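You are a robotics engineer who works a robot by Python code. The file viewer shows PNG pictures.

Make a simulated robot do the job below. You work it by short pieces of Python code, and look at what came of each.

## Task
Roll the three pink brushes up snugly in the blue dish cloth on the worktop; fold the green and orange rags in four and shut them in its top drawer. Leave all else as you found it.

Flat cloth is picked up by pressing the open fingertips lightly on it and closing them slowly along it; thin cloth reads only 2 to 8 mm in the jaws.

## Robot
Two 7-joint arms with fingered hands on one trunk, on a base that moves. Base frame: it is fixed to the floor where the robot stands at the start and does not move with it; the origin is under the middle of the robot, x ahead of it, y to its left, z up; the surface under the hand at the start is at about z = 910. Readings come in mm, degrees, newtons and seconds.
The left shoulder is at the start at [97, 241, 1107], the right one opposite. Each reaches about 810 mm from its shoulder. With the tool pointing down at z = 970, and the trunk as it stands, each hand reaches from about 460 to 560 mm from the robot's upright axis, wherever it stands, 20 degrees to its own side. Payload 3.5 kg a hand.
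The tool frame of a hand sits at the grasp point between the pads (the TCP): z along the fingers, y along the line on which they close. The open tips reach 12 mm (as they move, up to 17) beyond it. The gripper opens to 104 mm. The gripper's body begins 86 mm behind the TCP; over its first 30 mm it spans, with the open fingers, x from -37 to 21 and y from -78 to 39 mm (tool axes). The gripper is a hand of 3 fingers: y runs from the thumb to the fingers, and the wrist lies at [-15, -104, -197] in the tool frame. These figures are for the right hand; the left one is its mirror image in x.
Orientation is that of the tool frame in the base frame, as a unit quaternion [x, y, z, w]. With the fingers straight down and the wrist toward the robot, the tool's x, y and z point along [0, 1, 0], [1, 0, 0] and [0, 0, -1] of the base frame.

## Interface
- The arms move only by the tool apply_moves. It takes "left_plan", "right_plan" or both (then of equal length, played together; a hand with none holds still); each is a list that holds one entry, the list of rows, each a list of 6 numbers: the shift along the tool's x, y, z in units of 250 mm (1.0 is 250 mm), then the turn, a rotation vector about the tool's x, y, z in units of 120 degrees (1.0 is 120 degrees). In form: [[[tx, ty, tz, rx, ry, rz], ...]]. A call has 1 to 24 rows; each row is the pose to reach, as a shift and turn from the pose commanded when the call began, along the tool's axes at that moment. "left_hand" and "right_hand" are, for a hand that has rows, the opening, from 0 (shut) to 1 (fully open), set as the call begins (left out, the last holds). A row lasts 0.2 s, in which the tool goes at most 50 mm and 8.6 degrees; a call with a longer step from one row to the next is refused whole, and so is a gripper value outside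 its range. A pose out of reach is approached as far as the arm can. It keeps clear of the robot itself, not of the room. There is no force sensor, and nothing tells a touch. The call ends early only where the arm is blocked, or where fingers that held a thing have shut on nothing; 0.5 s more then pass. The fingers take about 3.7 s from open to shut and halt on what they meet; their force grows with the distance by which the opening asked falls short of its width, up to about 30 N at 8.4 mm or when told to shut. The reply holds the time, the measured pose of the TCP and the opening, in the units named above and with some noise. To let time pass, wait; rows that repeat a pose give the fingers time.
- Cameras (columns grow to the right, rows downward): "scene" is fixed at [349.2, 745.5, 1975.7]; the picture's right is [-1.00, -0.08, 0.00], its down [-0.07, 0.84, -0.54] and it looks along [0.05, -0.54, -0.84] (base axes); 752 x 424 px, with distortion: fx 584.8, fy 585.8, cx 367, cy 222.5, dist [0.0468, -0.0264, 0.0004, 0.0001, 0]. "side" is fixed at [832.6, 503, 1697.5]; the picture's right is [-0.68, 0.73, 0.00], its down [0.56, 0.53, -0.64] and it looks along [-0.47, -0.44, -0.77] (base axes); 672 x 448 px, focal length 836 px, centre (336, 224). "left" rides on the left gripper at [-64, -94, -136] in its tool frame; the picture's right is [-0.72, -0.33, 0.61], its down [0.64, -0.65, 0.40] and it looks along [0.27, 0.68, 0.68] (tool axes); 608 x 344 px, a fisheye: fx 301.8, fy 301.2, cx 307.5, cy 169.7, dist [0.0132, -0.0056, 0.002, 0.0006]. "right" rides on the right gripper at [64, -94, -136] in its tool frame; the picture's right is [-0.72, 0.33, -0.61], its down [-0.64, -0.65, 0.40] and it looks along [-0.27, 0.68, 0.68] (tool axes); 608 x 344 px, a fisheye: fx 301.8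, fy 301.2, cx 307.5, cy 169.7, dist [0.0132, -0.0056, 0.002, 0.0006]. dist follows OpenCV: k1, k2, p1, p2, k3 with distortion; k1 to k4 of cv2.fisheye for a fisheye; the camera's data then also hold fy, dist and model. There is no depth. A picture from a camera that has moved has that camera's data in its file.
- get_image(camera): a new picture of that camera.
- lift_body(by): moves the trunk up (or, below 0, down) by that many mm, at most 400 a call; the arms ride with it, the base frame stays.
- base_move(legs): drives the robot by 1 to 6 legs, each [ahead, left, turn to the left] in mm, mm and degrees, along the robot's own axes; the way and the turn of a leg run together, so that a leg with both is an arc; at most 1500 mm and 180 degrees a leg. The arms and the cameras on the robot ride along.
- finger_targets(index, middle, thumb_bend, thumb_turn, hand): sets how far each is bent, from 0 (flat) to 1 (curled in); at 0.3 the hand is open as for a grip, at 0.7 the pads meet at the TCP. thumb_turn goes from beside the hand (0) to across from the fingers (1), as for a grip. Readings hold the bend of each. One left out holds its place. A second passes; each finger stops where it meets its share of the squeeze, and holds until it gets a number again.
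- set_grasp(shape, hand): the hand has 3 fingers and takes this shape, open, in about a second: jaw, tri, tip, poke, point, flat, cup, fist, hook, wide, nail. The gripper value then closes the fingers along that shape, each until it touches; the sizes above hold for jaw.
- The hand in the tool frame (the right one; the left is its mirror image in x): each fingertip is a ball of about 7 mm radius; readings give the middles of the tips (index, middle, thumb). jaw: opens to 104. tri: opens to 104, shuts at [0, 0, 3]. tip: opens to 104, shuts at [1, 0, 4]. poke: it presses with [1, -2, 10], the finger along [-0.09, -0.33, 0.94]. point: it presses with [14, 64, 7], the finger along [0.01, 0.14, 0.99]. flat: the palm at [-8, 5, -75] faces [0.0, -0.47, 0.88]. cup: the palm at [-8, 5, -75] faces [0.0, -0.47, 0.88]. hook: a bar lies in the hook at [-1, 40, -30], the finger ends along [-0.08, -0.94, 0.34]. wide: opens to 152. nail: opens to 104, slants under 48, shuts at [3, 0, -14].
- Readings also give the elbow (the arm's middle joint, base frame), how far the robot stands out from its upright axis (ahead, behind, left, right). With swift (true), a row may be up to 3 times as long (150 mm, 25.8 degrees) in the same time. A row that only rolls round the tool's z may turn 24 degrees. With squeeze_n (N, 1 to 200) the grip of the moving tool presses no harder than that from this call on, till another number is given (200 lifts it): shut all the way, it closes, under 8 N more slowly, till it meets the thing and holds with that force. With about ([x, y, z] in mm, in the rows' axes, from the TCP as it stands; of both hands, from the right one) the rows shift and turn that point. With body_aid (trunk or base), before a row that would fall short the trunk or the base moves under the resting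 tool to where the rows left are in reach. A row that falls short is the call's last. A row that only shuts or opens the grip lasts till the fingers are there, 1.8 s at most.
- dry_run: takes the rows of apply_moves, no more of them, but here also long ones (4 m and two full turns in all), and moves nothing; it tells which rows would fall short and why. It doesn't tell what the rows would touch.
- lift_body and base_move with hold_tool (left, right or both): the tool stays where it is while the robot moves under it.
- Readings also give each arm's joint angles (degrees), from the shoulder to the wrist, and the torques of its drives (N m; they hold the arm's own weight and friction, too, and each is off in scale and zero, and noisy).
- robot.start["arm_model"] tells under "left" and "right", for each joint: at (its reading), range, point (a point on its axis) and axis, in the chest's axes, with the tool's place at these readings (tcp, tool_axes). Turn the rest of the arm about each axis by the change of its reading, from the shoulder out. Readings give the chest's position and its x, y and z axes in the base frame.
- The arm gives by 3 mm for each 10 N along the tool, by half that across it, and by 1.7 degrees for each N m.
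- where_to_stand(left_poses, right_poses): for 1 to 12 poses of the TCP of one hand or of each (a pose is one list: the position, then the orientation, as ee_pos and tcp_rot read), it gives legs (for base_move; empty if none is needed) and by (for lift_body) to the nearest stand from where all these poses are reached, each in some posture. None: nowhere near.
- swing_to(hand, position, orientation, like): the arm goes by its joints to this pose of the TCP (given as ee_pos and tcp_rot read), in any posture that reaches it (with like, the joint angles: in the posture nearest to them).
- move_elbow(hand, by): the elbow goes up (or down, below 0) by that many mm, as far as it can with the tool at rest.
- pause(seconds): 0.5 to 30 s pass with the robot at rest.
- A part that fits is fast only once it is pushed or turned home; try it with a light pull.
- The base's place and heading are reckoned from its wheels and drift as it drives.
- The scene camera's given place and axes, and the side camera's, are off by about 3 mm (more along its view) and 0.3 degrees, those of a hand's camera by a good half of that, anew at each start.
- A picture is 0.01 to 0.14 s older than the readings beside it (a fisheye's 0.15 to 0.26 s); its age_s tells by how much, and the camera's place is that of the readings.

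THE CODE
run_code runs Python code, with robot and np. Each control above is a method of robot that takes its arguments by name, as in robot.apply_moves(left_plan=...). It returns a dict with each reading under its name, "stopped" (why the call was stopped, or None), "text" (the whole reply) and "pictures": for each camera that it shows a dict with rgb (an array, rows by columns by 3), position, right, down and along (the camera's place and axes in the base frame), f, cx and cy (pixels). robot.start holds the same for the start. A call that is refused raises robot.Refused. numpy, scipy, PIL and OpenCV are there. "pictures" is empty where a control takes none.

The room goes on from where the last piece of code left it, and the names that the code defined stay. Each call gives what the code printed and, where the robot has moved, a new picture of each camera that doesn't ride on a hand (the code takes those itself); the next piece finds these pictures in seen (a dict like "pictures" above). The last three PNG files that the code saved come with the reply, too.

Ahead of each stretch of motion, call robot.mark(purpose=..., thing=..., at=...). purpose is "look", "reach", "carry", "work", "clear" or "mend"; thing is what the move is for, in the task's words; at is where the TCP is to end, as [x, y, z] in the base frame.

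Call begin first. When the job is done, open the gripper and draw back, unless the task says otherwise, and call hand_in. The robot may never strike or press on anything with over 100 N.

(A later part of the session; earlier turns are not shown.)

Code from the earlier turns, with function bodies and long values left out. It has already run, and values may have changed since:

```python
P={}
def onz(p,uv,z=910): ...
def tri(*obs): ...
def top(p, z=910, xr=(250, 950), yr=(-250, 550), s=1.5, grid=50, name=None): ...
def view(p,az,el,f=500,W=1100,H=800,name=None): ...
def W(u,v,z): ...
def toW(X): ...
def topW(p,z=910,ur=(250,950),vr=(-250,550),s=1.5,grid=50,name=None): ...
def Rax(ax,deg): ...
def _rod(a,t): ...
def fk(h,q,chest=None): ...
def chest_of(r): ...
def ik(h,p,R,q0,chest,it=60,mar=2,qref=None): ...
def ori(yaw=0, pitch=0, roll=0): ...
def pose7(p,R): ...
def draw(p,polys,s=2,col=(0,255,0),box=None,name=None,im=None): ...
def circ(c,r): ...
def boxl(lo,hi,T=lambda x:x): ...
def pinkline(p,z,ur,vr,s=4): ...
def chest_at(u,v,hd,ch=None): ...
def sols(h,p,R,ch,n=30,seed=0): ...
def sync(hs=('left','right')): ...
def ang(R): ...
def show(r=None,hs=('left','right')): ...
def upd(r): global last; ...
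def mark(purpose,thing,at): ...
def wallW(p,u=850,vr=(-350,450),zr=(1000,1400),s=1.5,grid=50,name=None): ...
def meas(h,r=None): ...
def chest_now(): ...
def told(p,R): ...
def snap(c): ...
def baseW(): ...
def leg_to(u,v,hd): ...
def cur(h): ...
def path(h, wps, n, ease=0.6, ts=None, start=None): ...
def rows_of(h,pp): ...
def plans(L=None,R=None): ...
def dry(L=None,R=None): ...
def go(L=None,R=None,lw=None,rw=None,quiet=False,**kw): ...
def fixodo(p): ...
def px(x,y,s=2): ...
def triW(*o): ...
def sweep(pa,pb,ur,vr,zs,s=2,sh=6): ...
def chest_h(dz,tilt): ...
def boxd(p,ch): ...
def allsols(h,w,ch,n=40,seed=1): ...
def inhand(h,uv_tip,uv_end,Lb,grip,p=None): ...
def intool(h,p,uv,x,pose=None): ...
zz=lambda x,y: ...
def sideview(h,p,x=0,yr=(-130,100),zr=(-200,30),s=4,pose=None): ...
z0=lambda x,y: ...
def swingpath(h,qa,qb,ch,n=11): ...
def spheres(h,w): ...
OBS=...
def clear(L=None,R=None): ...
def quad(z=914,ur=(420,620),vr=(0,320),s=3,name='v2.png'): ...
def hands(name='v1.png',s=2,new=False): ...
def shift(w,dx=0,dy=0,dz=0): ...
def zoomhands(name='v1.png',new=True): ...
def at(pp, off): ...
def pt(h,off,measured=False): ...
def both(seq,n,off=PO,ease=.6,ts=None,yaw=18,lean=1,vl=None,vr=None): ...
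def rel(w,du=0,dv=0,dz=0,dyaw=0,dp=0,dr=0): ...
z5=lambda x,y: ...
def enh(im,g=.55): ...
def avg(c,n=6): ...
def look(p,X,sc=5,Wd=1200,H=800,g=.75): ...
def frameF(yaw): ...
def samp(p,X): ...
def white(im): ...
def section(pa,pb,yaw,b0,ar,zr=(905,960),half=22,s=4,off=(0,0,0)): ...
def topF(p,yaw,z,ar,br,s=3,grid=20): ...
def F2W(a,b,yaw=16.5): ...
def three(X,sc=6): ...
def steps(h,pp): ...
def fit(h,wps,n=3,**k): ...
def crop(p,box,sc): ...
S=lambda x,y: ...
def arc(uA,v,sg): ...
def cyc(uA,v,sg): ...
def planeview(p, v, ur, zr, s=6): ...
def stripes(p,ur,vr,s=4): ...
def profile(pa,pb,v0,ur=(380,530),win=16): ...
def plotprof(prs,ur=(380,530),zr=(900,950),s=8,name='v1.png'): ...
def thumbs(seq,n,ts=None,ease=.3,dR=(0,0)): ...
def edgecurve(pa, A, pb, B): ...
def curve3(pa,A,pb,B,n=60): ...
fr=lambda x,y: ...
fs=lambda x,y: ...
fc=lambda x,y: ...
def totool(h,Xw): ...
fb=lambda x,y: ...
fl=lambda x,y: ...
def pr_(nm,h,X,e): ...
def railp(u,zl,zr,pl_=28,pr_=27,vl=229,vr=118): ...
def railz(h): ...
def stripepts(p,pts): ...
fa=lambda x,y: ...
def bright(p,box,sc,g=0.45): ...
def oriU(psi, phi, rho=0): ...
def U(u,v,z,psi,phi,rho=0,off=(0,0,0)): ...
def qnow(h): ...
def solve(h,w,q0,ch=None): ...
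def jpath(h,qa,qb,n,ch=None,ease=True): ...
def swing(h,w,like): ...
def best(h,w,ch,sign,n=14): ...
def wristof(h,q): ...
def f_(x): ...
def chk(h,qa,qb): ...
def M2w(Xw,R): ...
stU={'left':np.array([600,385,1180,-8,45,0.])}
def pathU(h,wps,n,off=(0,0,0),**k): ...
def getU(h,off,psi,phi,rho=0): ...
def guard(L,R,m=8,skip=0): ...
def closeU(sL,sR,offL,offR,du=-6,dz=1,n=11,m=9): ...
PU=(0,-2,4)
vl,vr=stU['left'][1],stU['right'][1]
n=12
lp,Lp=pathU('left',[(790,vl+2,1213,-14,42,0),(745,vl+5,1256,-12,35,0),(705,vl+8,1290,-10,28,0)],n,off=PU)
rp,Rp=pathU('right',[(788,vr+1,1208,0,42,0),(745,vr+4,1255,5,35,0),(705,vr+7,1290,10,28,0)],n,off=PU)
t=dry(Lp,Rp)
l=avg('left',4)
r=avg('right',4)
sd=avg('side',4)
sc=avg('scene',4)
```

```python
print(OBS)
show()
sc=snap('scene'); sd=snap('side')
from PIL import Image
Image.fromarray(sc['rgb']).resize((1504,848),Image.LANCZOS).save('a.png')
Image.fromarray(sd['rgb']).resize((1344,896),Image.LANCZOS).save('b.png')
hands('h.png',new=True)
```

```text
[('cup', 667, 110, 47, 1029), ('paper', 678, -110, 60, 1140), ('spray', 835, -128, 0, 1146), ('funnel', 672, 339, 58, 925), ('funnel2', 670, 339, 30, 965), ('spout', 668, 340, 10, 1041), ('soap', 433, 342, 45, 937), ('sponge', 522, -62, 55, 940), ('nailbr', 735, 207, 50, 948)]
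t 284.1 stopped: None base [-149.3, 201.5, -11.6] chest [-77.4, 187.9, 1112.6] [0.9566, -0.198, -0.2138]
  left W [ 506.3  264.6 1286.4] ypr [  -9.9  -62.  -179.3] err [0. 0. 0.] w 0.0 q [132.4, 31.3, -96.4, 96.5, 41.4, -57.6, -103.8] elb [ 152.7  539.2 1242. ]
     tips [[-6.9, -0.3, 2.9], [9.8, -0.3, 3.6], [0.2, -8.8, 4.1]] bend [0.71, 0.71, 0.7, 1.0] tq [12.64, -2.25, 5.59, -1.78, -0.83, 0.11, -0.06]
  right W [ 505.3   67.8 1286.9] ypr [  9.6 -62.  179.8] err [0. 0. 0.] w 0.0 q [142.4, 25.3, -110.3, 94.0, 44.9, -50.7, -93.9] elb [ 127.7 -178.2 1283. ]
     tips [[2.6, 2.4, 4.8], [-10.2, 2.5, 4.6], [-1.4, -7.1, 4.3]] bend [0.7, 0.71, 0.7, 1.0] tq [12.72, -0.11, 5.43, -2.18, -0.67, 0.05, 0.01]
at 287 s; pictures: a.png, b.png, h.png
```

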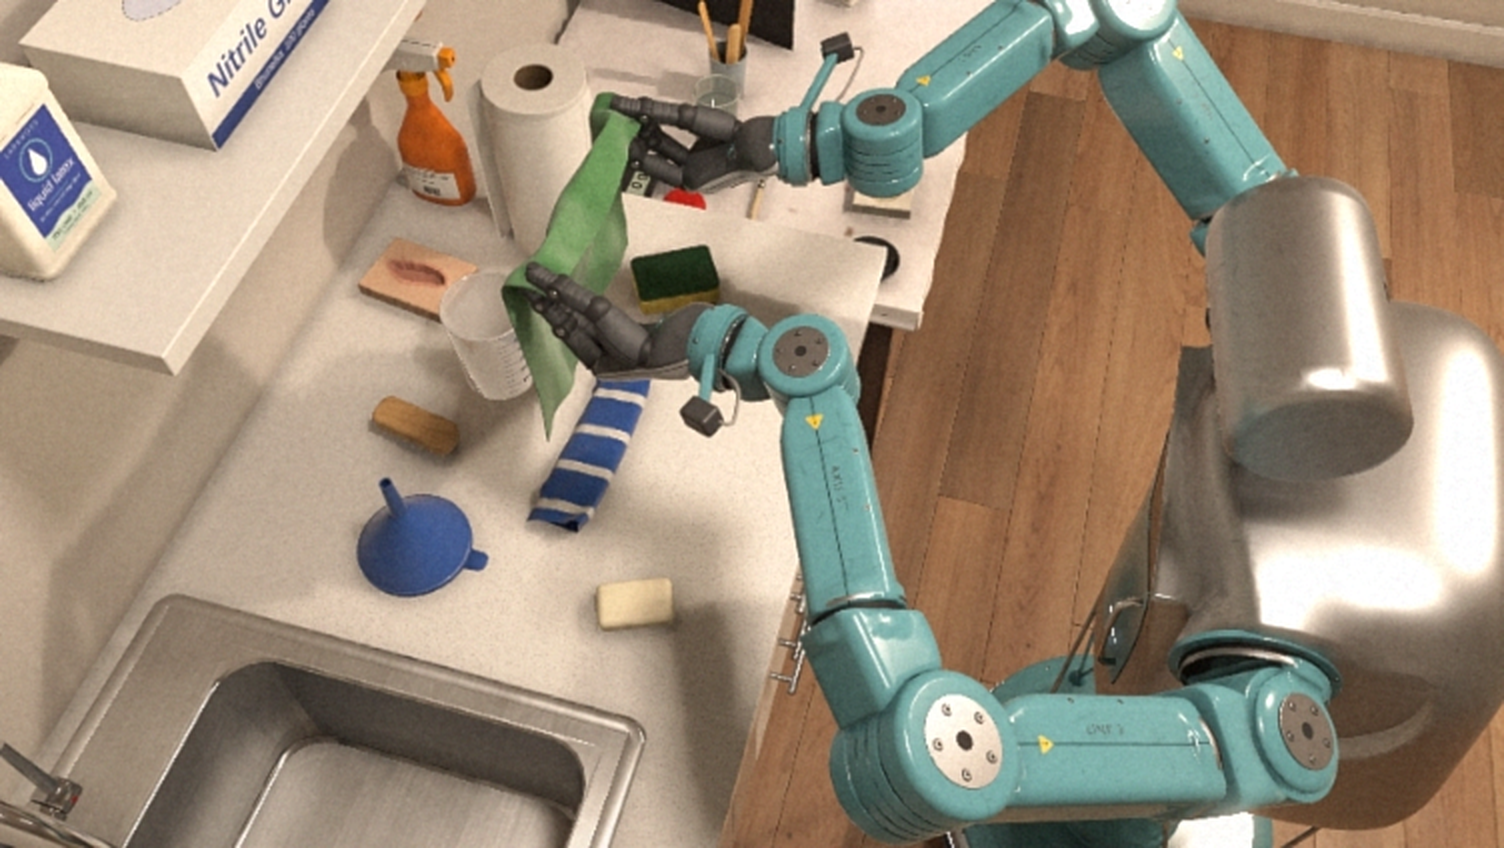

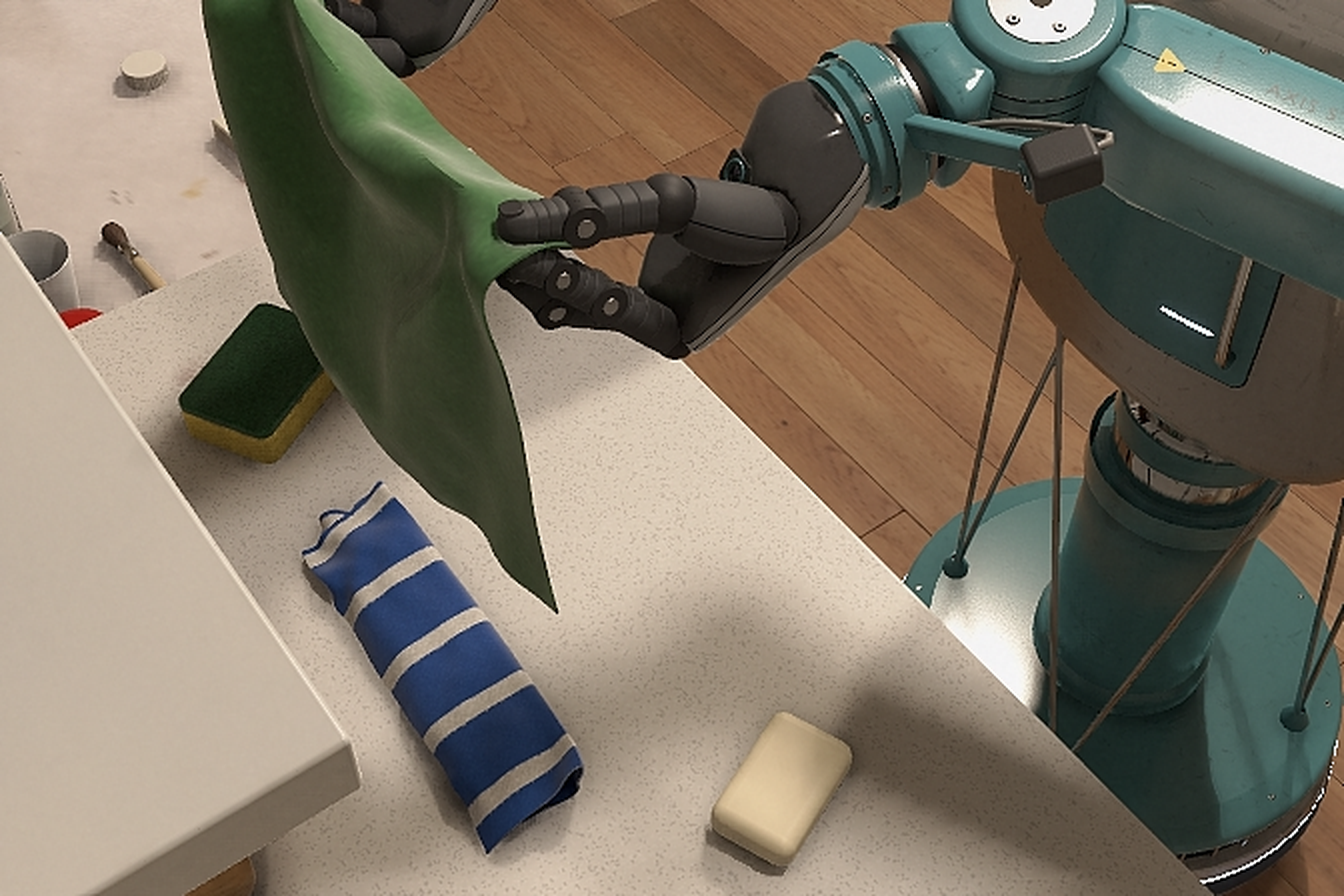

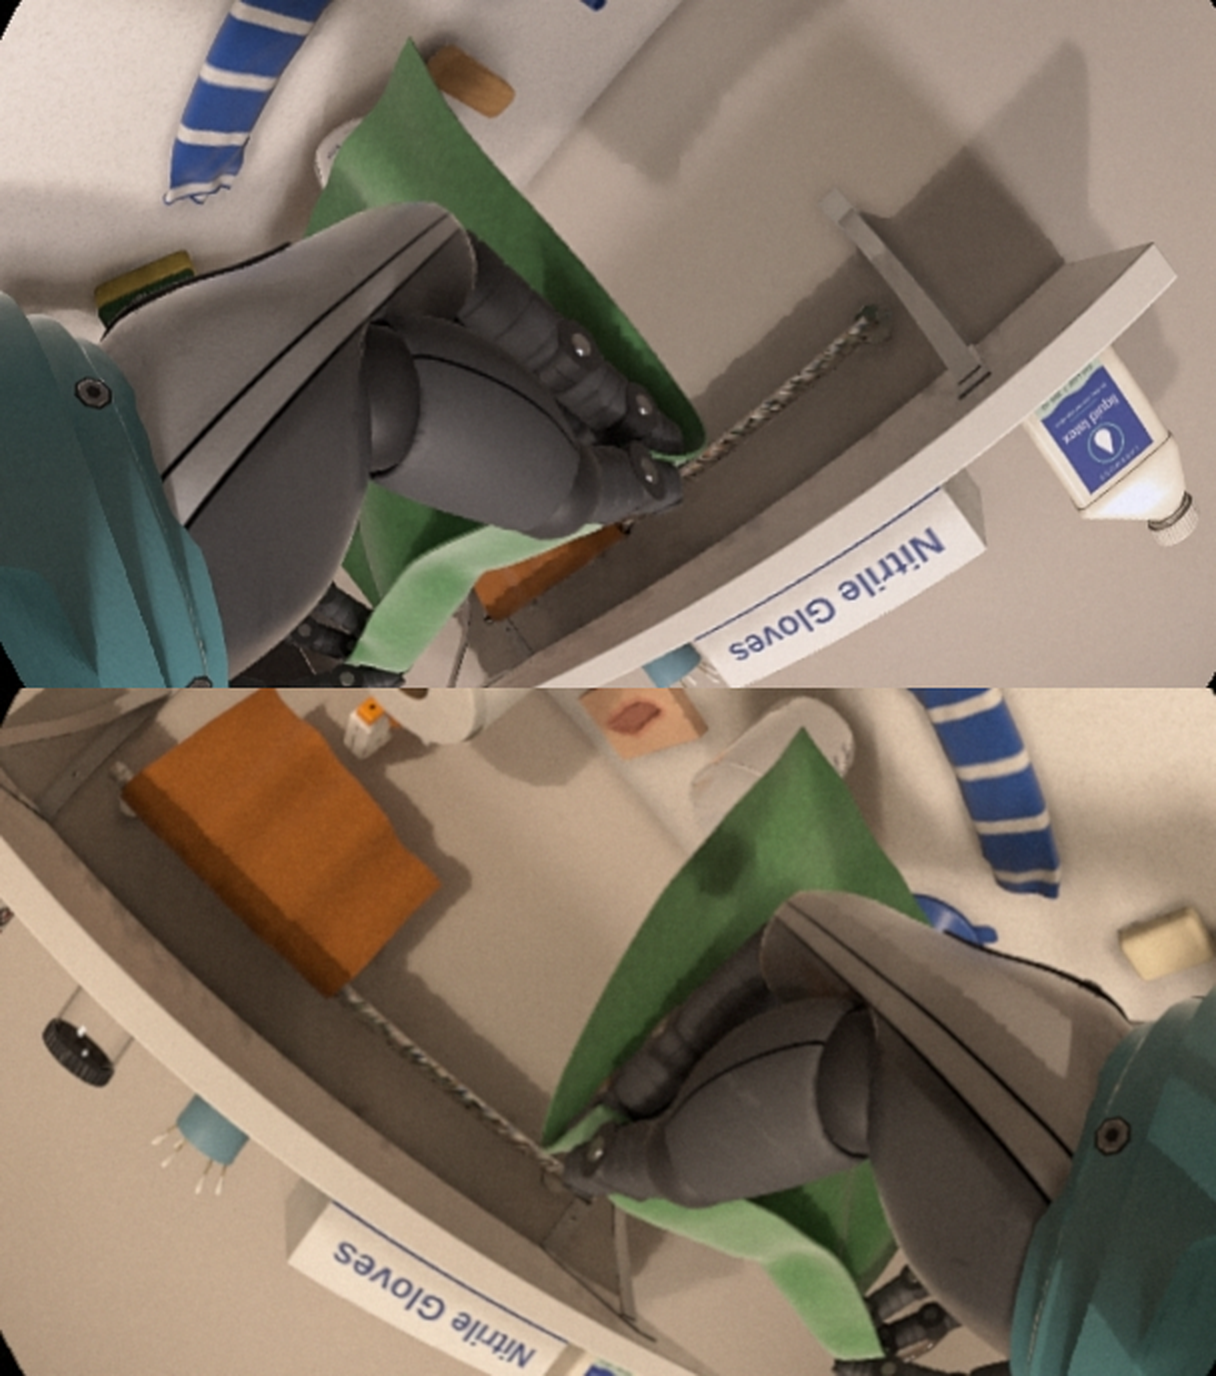

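```python
stU['left']=getU('left',PU,-10,28); stU['right']=getU('right',PU,10,28)
print(stU)
pL,L=pathU('left',[(352,281,1148,-10,-45,0)],14,off=PU,ease=.8)
pR,R=pathU('right',[(352,78,1148,10,-45,0)],14,off=PU,ease=.8)
print(steps('left',L),steps('right',R))
clear(L,R); t=dry(L,R)
print(L[[0,6,13]].round(1))
for h,s,v in (('left',-1,281),('right',1,78)):
    q=qnow(h)
    for p_ in [(430,v,1220,10*s,-8),(352,v,1148,10*s,-45),(460,v,1020,10*s,-45),(360,v,924,10*s,-47),(320,v,940,10*s,-47)]:
        q,e=solve(h,U(*p_,off=PU),q); print(h,p_,np.round(q),np.round(e,1))
```

```text
{'left': array([ 508.9,  264.1, 1290. ,  -10. ,   28. ,    0. ]), 'right': array([ 507.8,   68.2, 1290.5,   10. ,   28. ,    0. ])}
(np.float64(21.73374753683435), np.float64(7.540468414381519)) (np.float64(21.634680679481427), np.float64(7.540468414381518))
clear {'hands': (88, 13, (2, 2))}
DRY: every row is in reach
left fingertips at the last pose, as now bent (base frame): [[403.0, 224.0, 1147.0], [398.0, 207.0, 1146.0], [407.0, 214.0, 1153.0]]
right fingertips at the last pose, as now bent (base frame): [[362.0, 14.0, 1145.0], [363.0, 28.0, 1144.0], [368.0, 19.0, 1151.0]]
[[ 502.4  264.9 1283.   -10.   -63.8  180. ]
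 [ 426.3  273.3 1217.6  170.   -81.5   -0. ]
 [ 347.8  281.7 1149.4  170.   -45.     0. ]]
left (430, 281, 1220, -10, -8) [ 141.   33.  -94.   97.   87.  -77. -122.] 0.0
left (352, 281, 1148, -10, -45) [ 139.   26.  -94.   85.  116. -100. -128.] 0.0
left (460, 281, 1020, -10, -45) [ 123.   19. -101.   69.  104.  -87. -141.] 0.0
left (360, 281, 924, -10, -47) [ 119.   30. -106.  103.   98.  -77. -119.] 0.0
left (320, 281, 940, -10, -47) [ 123.   33. -105.  112.   99.  -78. -112.] 0.0
right (430, 78, 1220, 10, -8) [ 150.   24. -107.   93.   96.  -67. -120.] 0.0
right (352, 78, 1148, 10, -45) [ 146.   17. -105.   80.  125.  -92. -132.] 0.0
right (460, 78, 1020, 10, -45) [ 128.    9. -112.   62.  115.  -82. -143.] 0.0
right (360, 78, 924, 10, -47) [ 128.   19. -117.   97.  108.  -67. -120.] 0.0
right (320, 78, 940, 10, -47) [ 133.   21. -117.  107.  108.  -67. -114.] 0.0
at 287 s; pictures: scene, side
```

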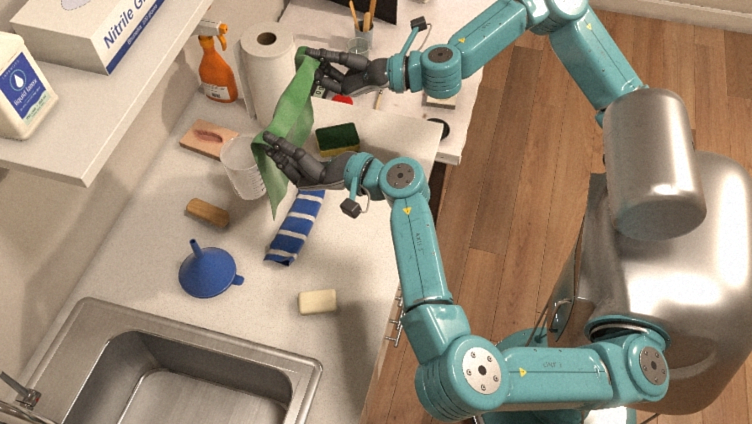

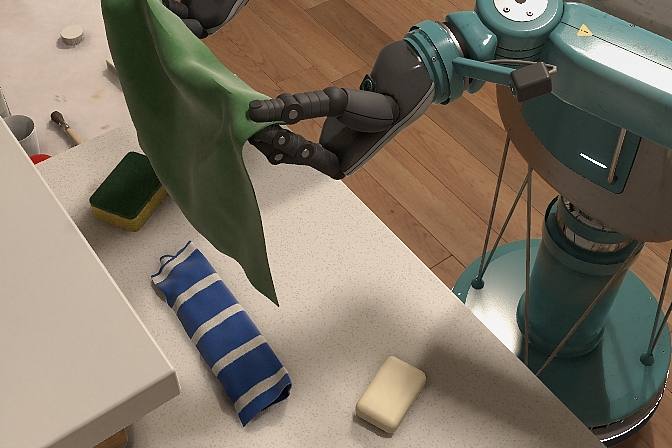

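```python
mark('carry','green rag',W(*L[-1][:3]))
go(L,R); stU['left']=pL[-1]; stU['right']=pR[-1]
sc=snap('scene'); sd=snap('side')
Image.fromarray(sc['rgb']).resize((1504,848),Image.LANCZOS).save('a.png')
Image.fromarray(sd['rgb']).resize((1344,896),Image.LANCZOS).save('b.png')
hands('h.png',new=True)
```

```text
t 290.8 stopped: None base [-154.6, 202.6, -11.7] chest [-77.1, 187.8, 1111.8] [0.9563, -0.198, -0.2152]
  left W [ 348.   281.6 1149.5] ypr [170.  -45.3   0.2] err [ 0.2 -0.1  0.1] w 0.0 q [136.9, 26.0, -90.0, 85.2, 113.7, -101.8, -127.0] elb [ 147.5  512.7 1268. ]
     tips [[-6.9, -0.3, 2.9], [9.8, -0.3, 3.6], [0.1, -9.9, 3.4]] bend [0.71, 0.72, 0.7, 1.0] tq [12.14, -1.59, 4.77, -1.72, -0.19, -0.05, -0.04]
  right W [ 347.9   77.9 1149.3] ypr [-170.1  -44.7   -0. ] err [ 0.1  0.6 -0.1] w 0.0 q [144.2, 17.1, -101.8, 79.0, 122.8, -94.2, -130.6] elb [ 128.8 -136.3 1301. ]
     tips [[2.1, 2.0, 3.7], [-10.6, 1.7, 4.3], [-1.5, -8.6, 4.5]] bend [0.7, 0.71, 0.7, 1.0] tq [12.39, 1.53, 4.55, -2.01, -0.07, 0.02, 0.01]
at 291 s; pictures: scene, side, a.png, b.png, h.png
```

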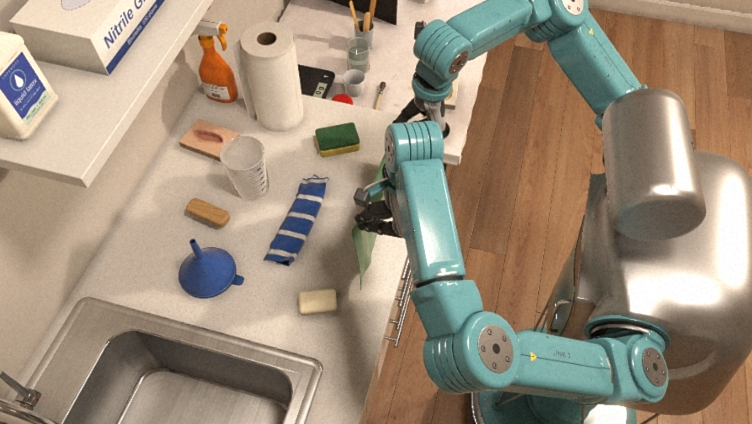

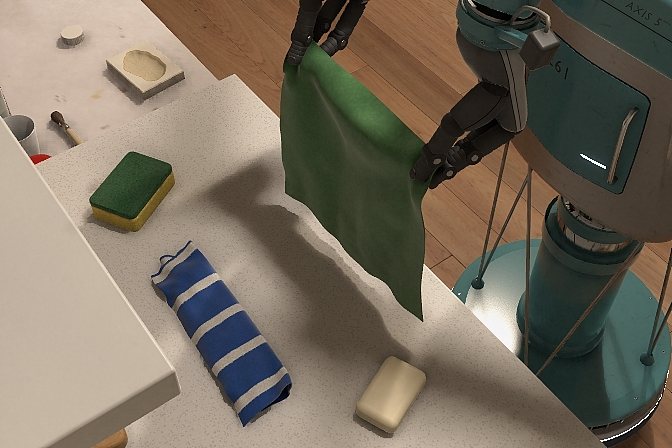

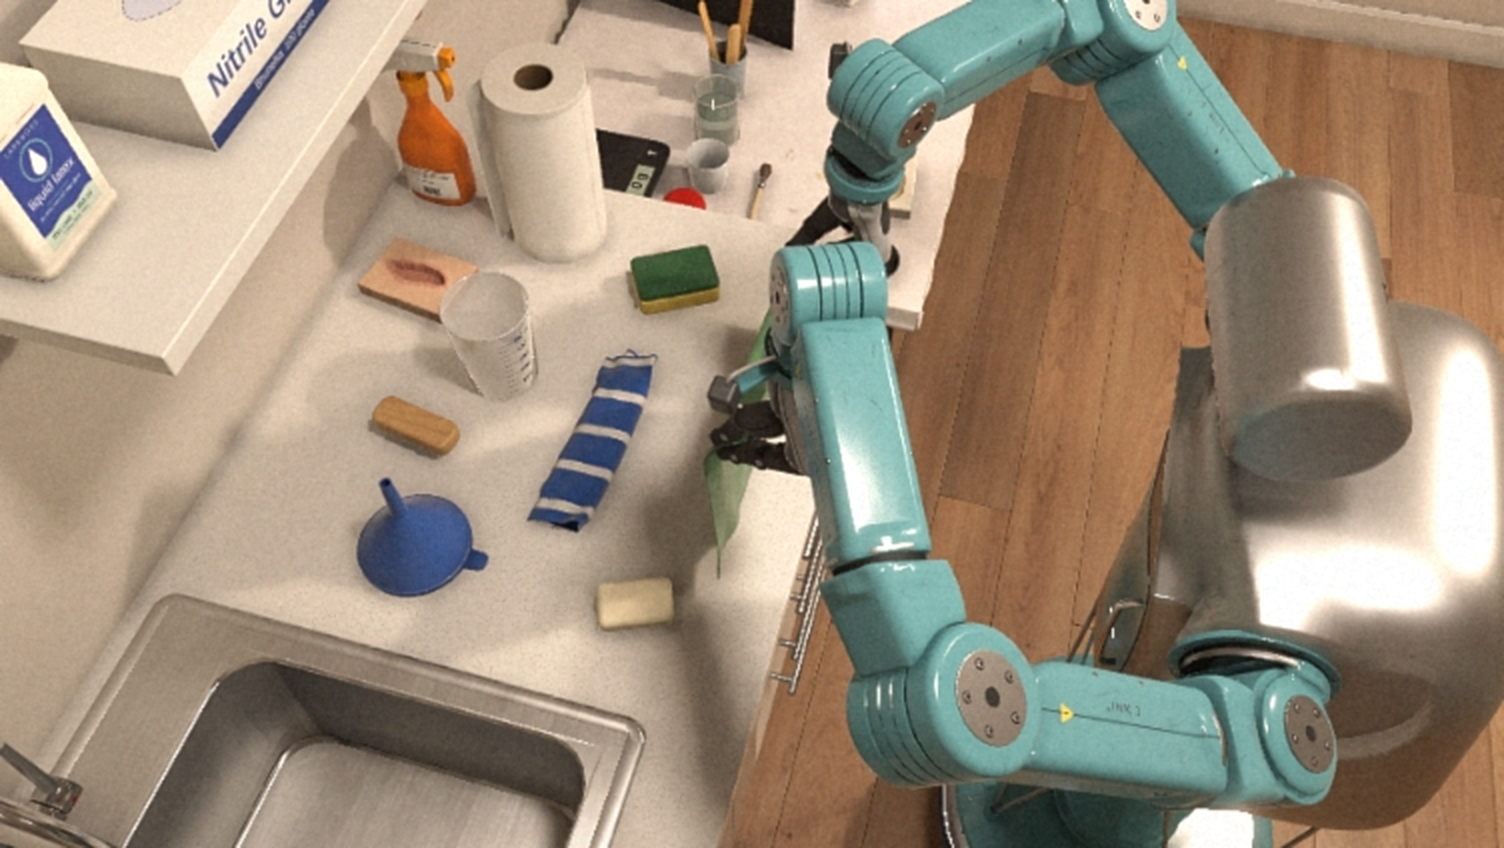

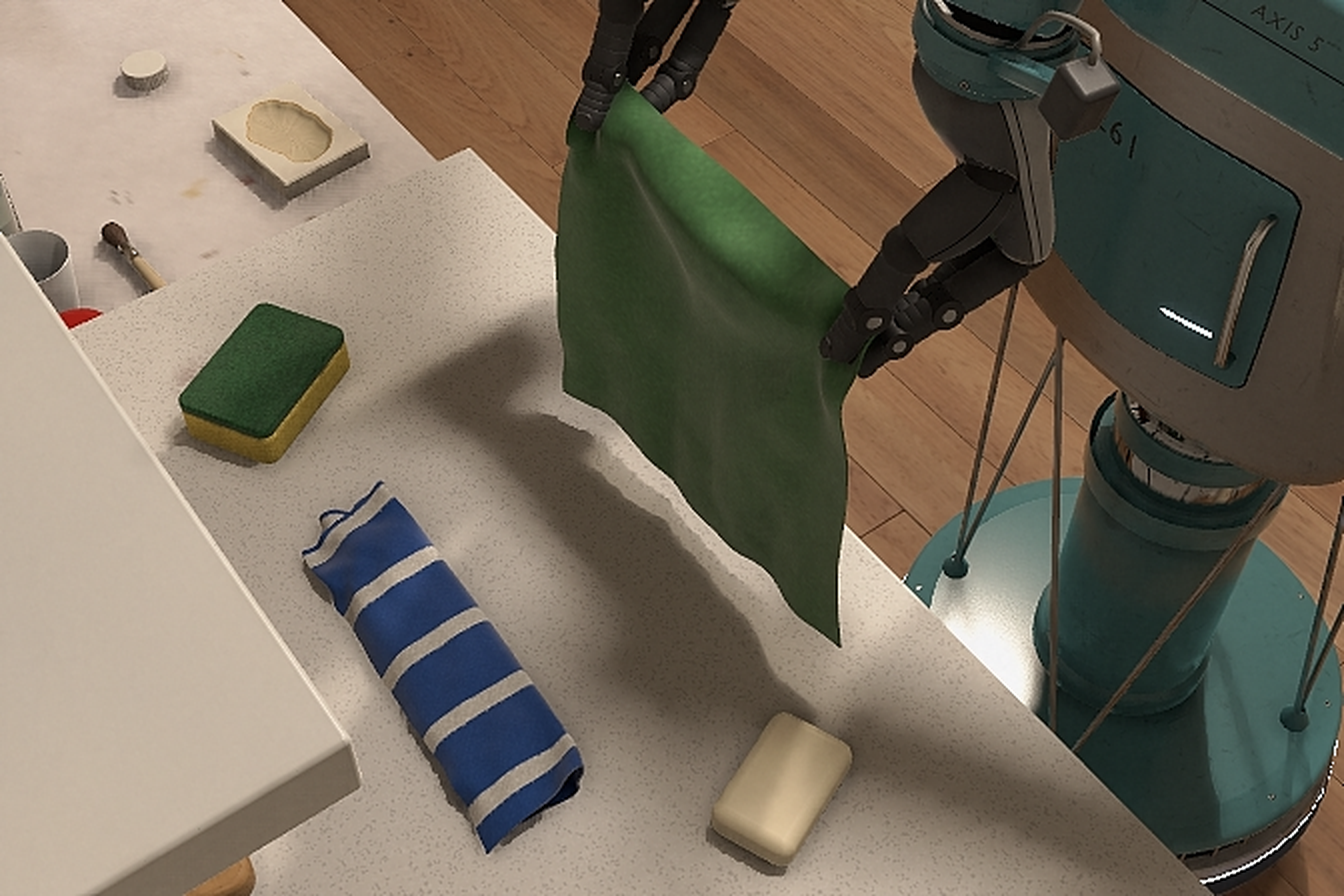

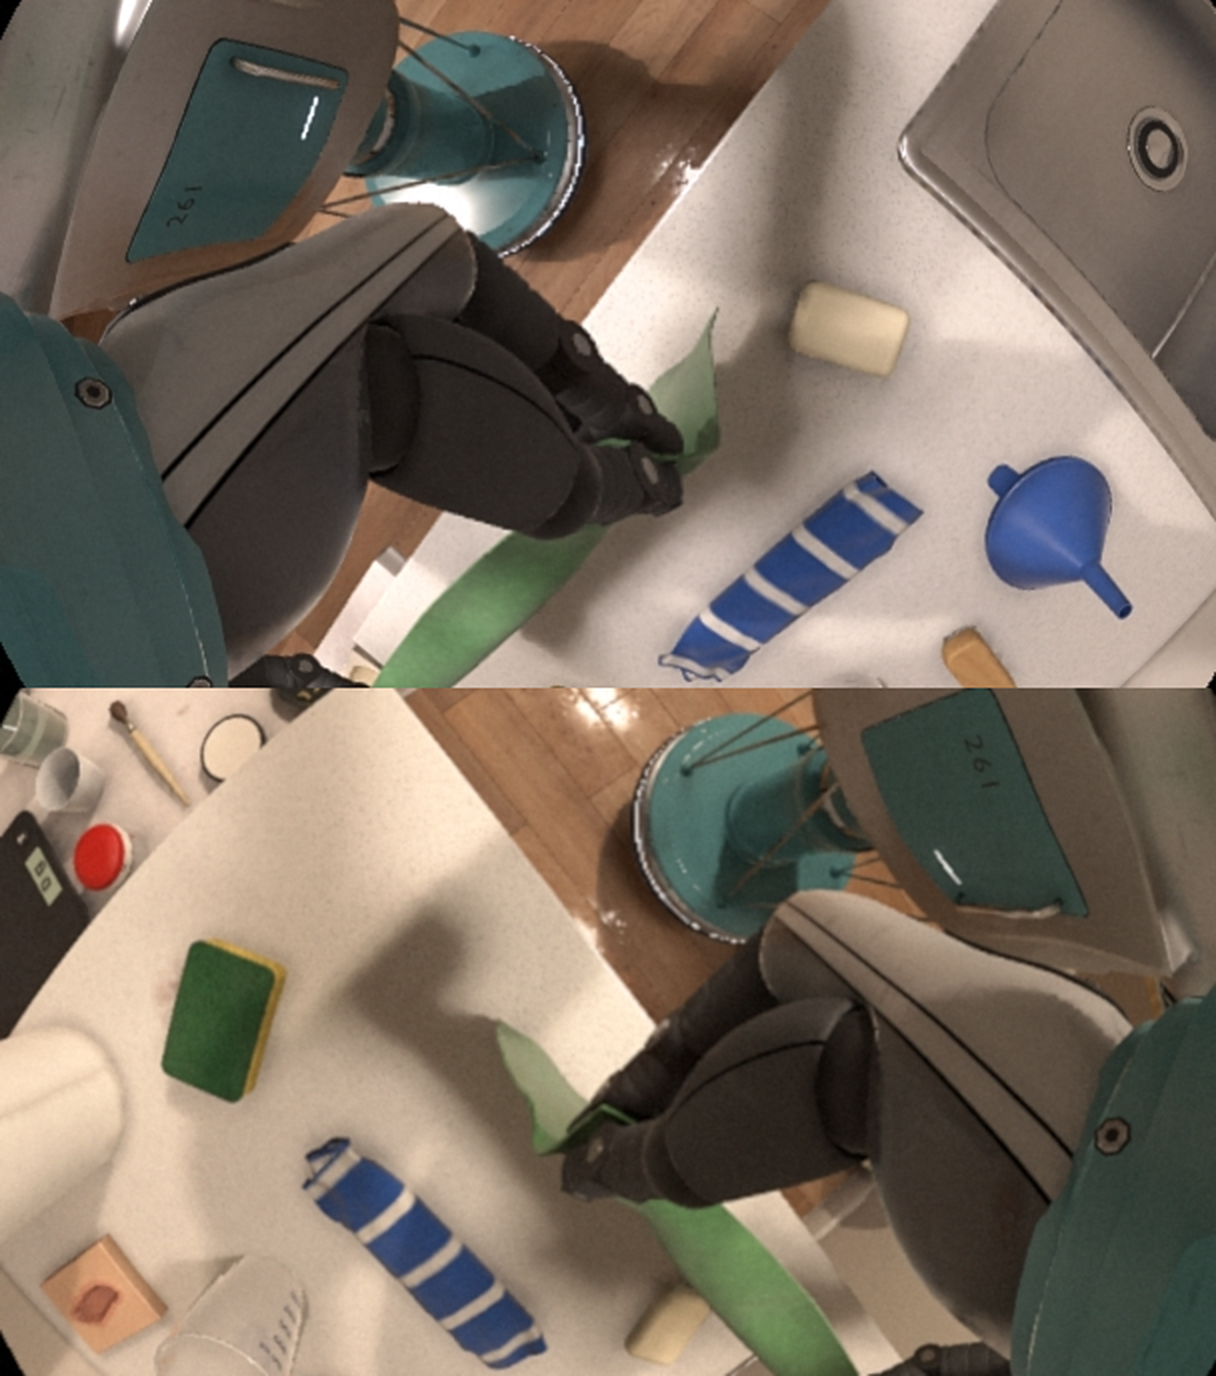

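```python
l=P['left']; r=P['right']
print(triW((sd,px(840,647)),(sc,px(719,577)),(l,px(717,307))))
print(triW((sd,px(563,390)),(r,px(497,1020-688))))
```

```text
(array([354.8, 301.6, 928.6]), [2.1, 4.8, 5.9])
(array([369.8,  59.1, 926.4]), [4.4, 4.4])
at 291 s; pictures: none, as the robot has not moved
```

```python
wp=[(325,1138),(345,1116),(395,1066),(431,1022),(425,995)]
pL,L=pathU('left',[(u,280,z,-10,-45,0) for u,z in wp],16,off=PU,ts=np.array([2.2,3.6,6,8.3,10]),ease=.4)
pR,R=pathU('right',[(u-2,77,z,10,-45,0) for u,z in wp],16,off=PU,ts=np.array([2.2,3.6,6,8.3,10]),ease=.4)
print(pL[:,[0,2]].round()); print(steps('left',L),steps('right',R))
guard(L,R); t=dry(L,R)
assert 'every row' in t['text']
mark('work','green rag',W(*L[-1][:3]))
go(L,R); stU['left']=pL[-1]; stU['right']=pR[-1]
sc=snap('scene'); sd=snap('side')
Image.fromarray(sd['rgb']).resize((1344,896),Image.LANCZOS).save('b.png')
hands('h.png',new=True)
quad(911,(280,520),(20,340),2.5)
```

```text
[[ 342. 1148.]
 [ 333. 1146.]
 [ 327. 1143.]
 [ 325. 1139.]
 [ 330. 1131.]
 [ 343. 1118.]
 [ 357. 1104.]
 [ 374. 1087.]
 [ 391. 1071.]
 [ 405. 1056.]
 [ 420. 1042.]
 [ 429. 1029.]
 [ 431. 1018.]
 [ 430. 1009.]
 [ 428. 1001.]
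 [ 425.  995.]]
(np.float64(23.658286178469172), np.float64(2.941444695759e-14)) (np.float64(23.658286178469172), np.float64(0.0))
clear {'l-soap': (38, 15, 11), 'hands': (88, 15, (2, 2))}
DRY: every row is in reach
left fingertips at the last pose, as now bent (base frame): [[475.0, 209.0, 994.0], [470.0, 193.0, 993.0], [480.0, 199.0, 1000.0]]
right fingertips at the last pose, as now bent (base frame): [[431.0, 1.0, 992.0], [432.0, 13.0, 993.0], [438.0, 5.0, 999.0]]
t 294.9 stopped: None base [-154.6, 202.6, -11.7] chest [-77.3, 187.8, 1112.4] [0.9564, -0.198, -0.2146]
  left W [421.5 280.  996.2] ypr [170.1 -45.2   0.2] err [ 0.7 -0.7 -0.2] w 0.0 q [121.5, 24.6, -99.6, 83.2, 101.3, -85.1, -131.8] elb [ 185.5  505.7 1197. ]
     tips [[-6.9, -0.3, 2.9], [9.8, -0.3, 3.6], [0.1, -9.9, 3.4]] bend [0.71, 0.72, 0.7, 1.0] tq [13.58, -1.31, 5.54, -1.15, -0.11, -0.08, -0.05]
  right W [419.6  76.1 996.2] ypr [-170.   -44.8    0.1] err [ 0.8 -0.2 -0.2] w 0.0 q [128.3, 15.0, -110.8, 77.5, 111.8, -77.9, -133.7] elb [ 176.9 -127.1 1229. ]
     tips [[2.1, 2.0, 3.7], [-10.6, 1.7, 4.3], [-1.5, -8.6, 4.5]] bend [0.7, 0.71, 0.7, 1.0] tq [14.2, 1.31, 5.2, -1.25, -0.02, -0.01, 0.0]
at 295 s; pictures: scene, side, b.png, h.png, v2.png
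```

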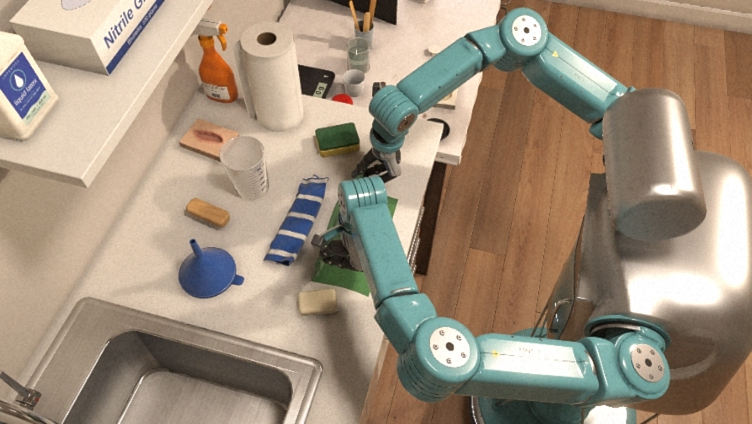

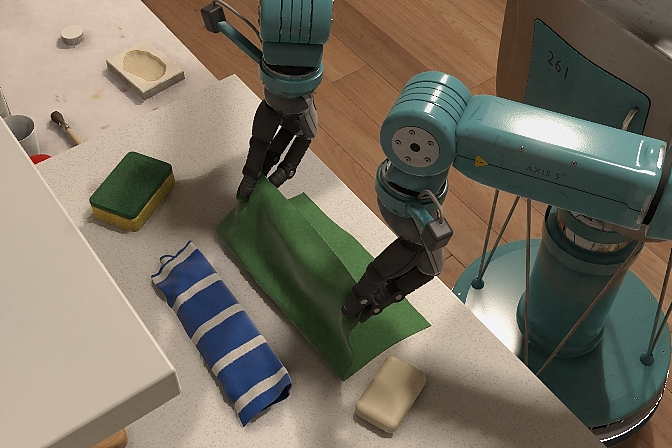

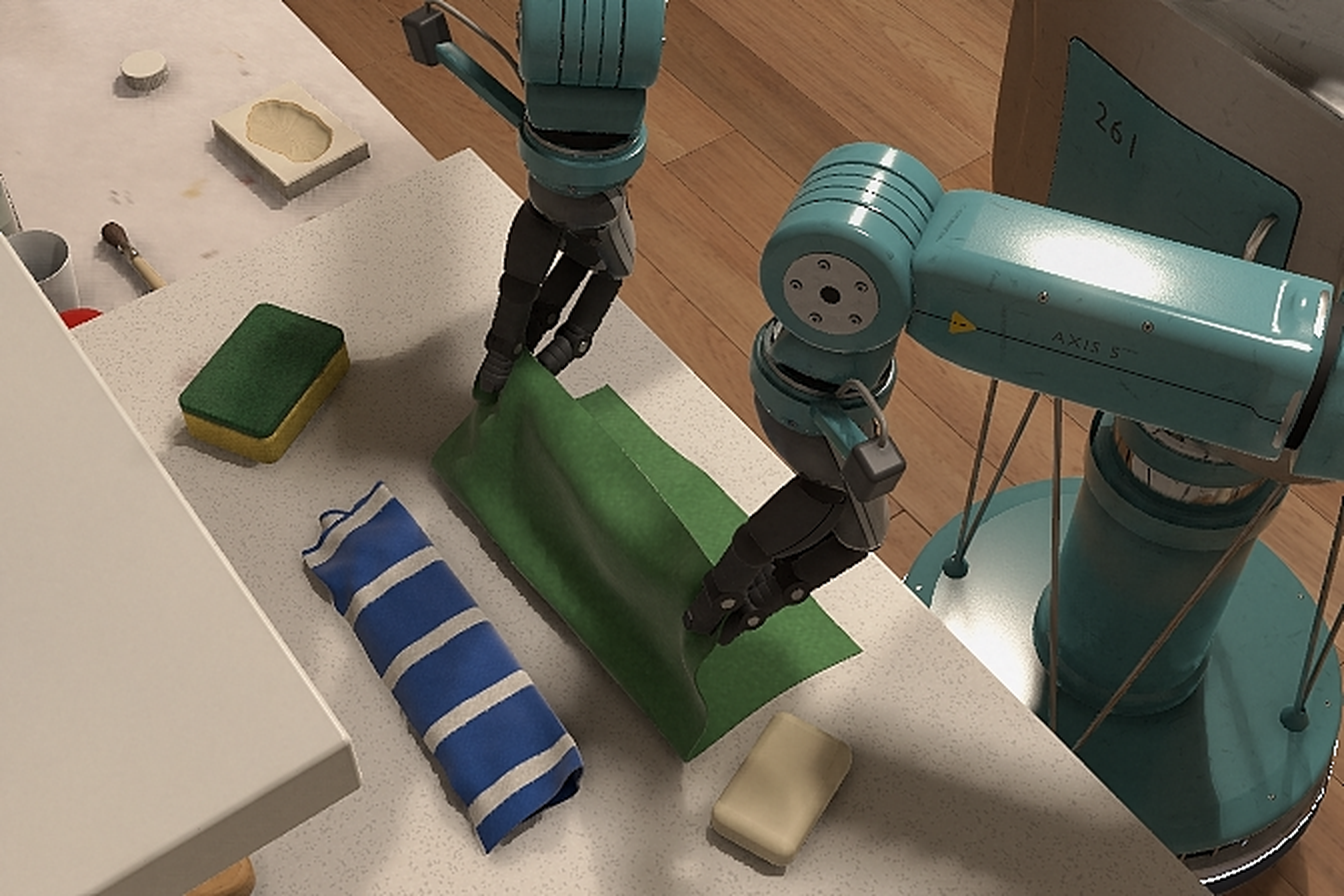

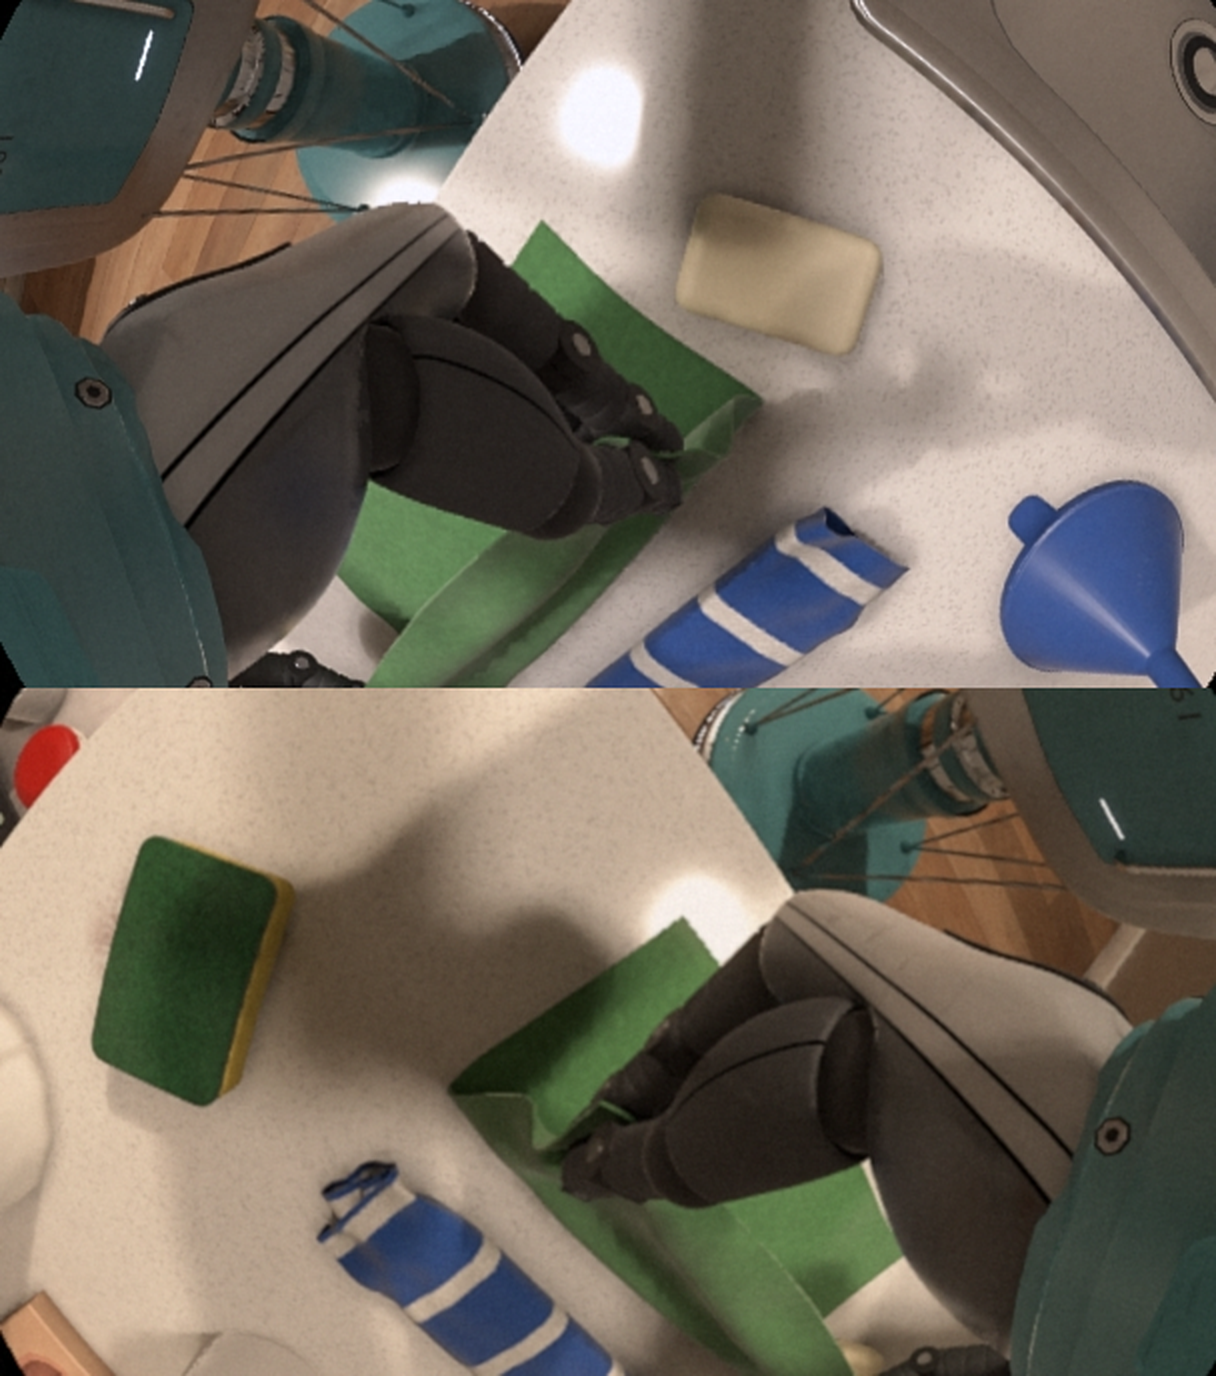

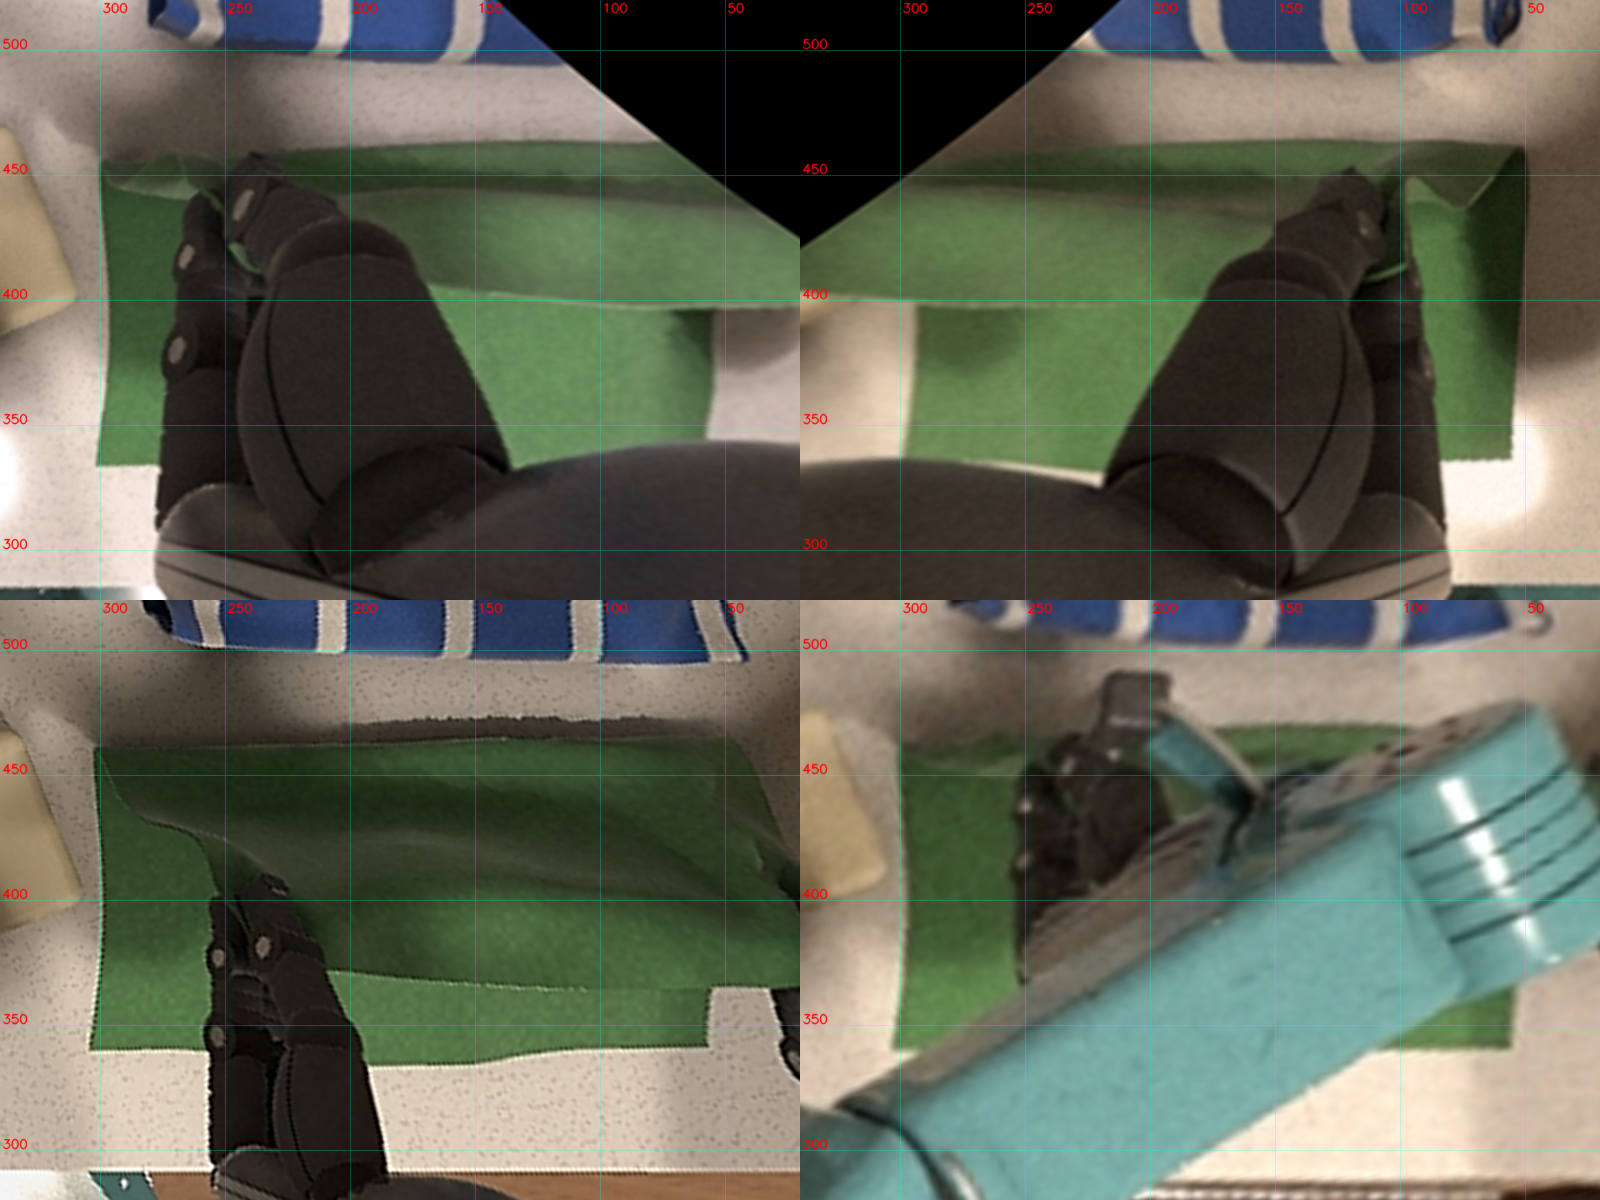

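```python
wp=[(400,984),(375,961),(359,938),(354,927)]
pL,L=pathU('left',[(u,281,z,-10,-46,0) for u,z in wp],10,off=PU,ease=.6)
pR,R=pathU('right',[(u+1,75,z,10,-46,0) for u,z in wp],10,off=PU,ease=.6)
c,rr=spheres('left',L[-1]); print(np.c_[c.round(),rr,(c[:,2]-rr).round()])
print(steps('left',L),steps('right',R))
guard(L,R); t=dry(L,R)
```

```text
[[ 335.  349. 1092.   20. 1072.]
 [ 324.  322. 1092.   10. 1082.]
 [ 286.  278. 1142.   55. 1087.]
 [ 293.  280. 1086.   45. 1041.]
 [ 291.  284. 1039.   38. 1001.]
 [ 269.  288.  990.   30.  960.]
 [ 331.  285. 1028.   22. 1006.]
 [ 348.  282.  996.   15.  981.]
 [ 283.  290.  940.   18.  922.]
 [ 311.  286.  919.   18.  901.]
 [ 361.  280.  953.   11.  942.]
 [ 339.  281.  918.   15.  903.]]
(np.float64(13.689219242995168), np.float64(0.39818398934628446)) (np.float64(13.302487912363263), np.float64(0.4199293452399208))
clear {'l-soap': (35, 3, 11), 'hands': (88, 0, (2, 2))}
DRY: every row is in reach
left fingertips at the last pose, as now bent (base frame): [[405.0, 223.0, 926.0], [400.0, 207.0, 925.0], [410.0, 214.0, 932.0]]
right fingertips at the last pose, as now bent (base frame): [[364.0, 12.0, 924.0], [365.0, 24.0, 925.0], [371.0, 16.0, 931.0]]
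at 295 s; pictures: scene, side
```

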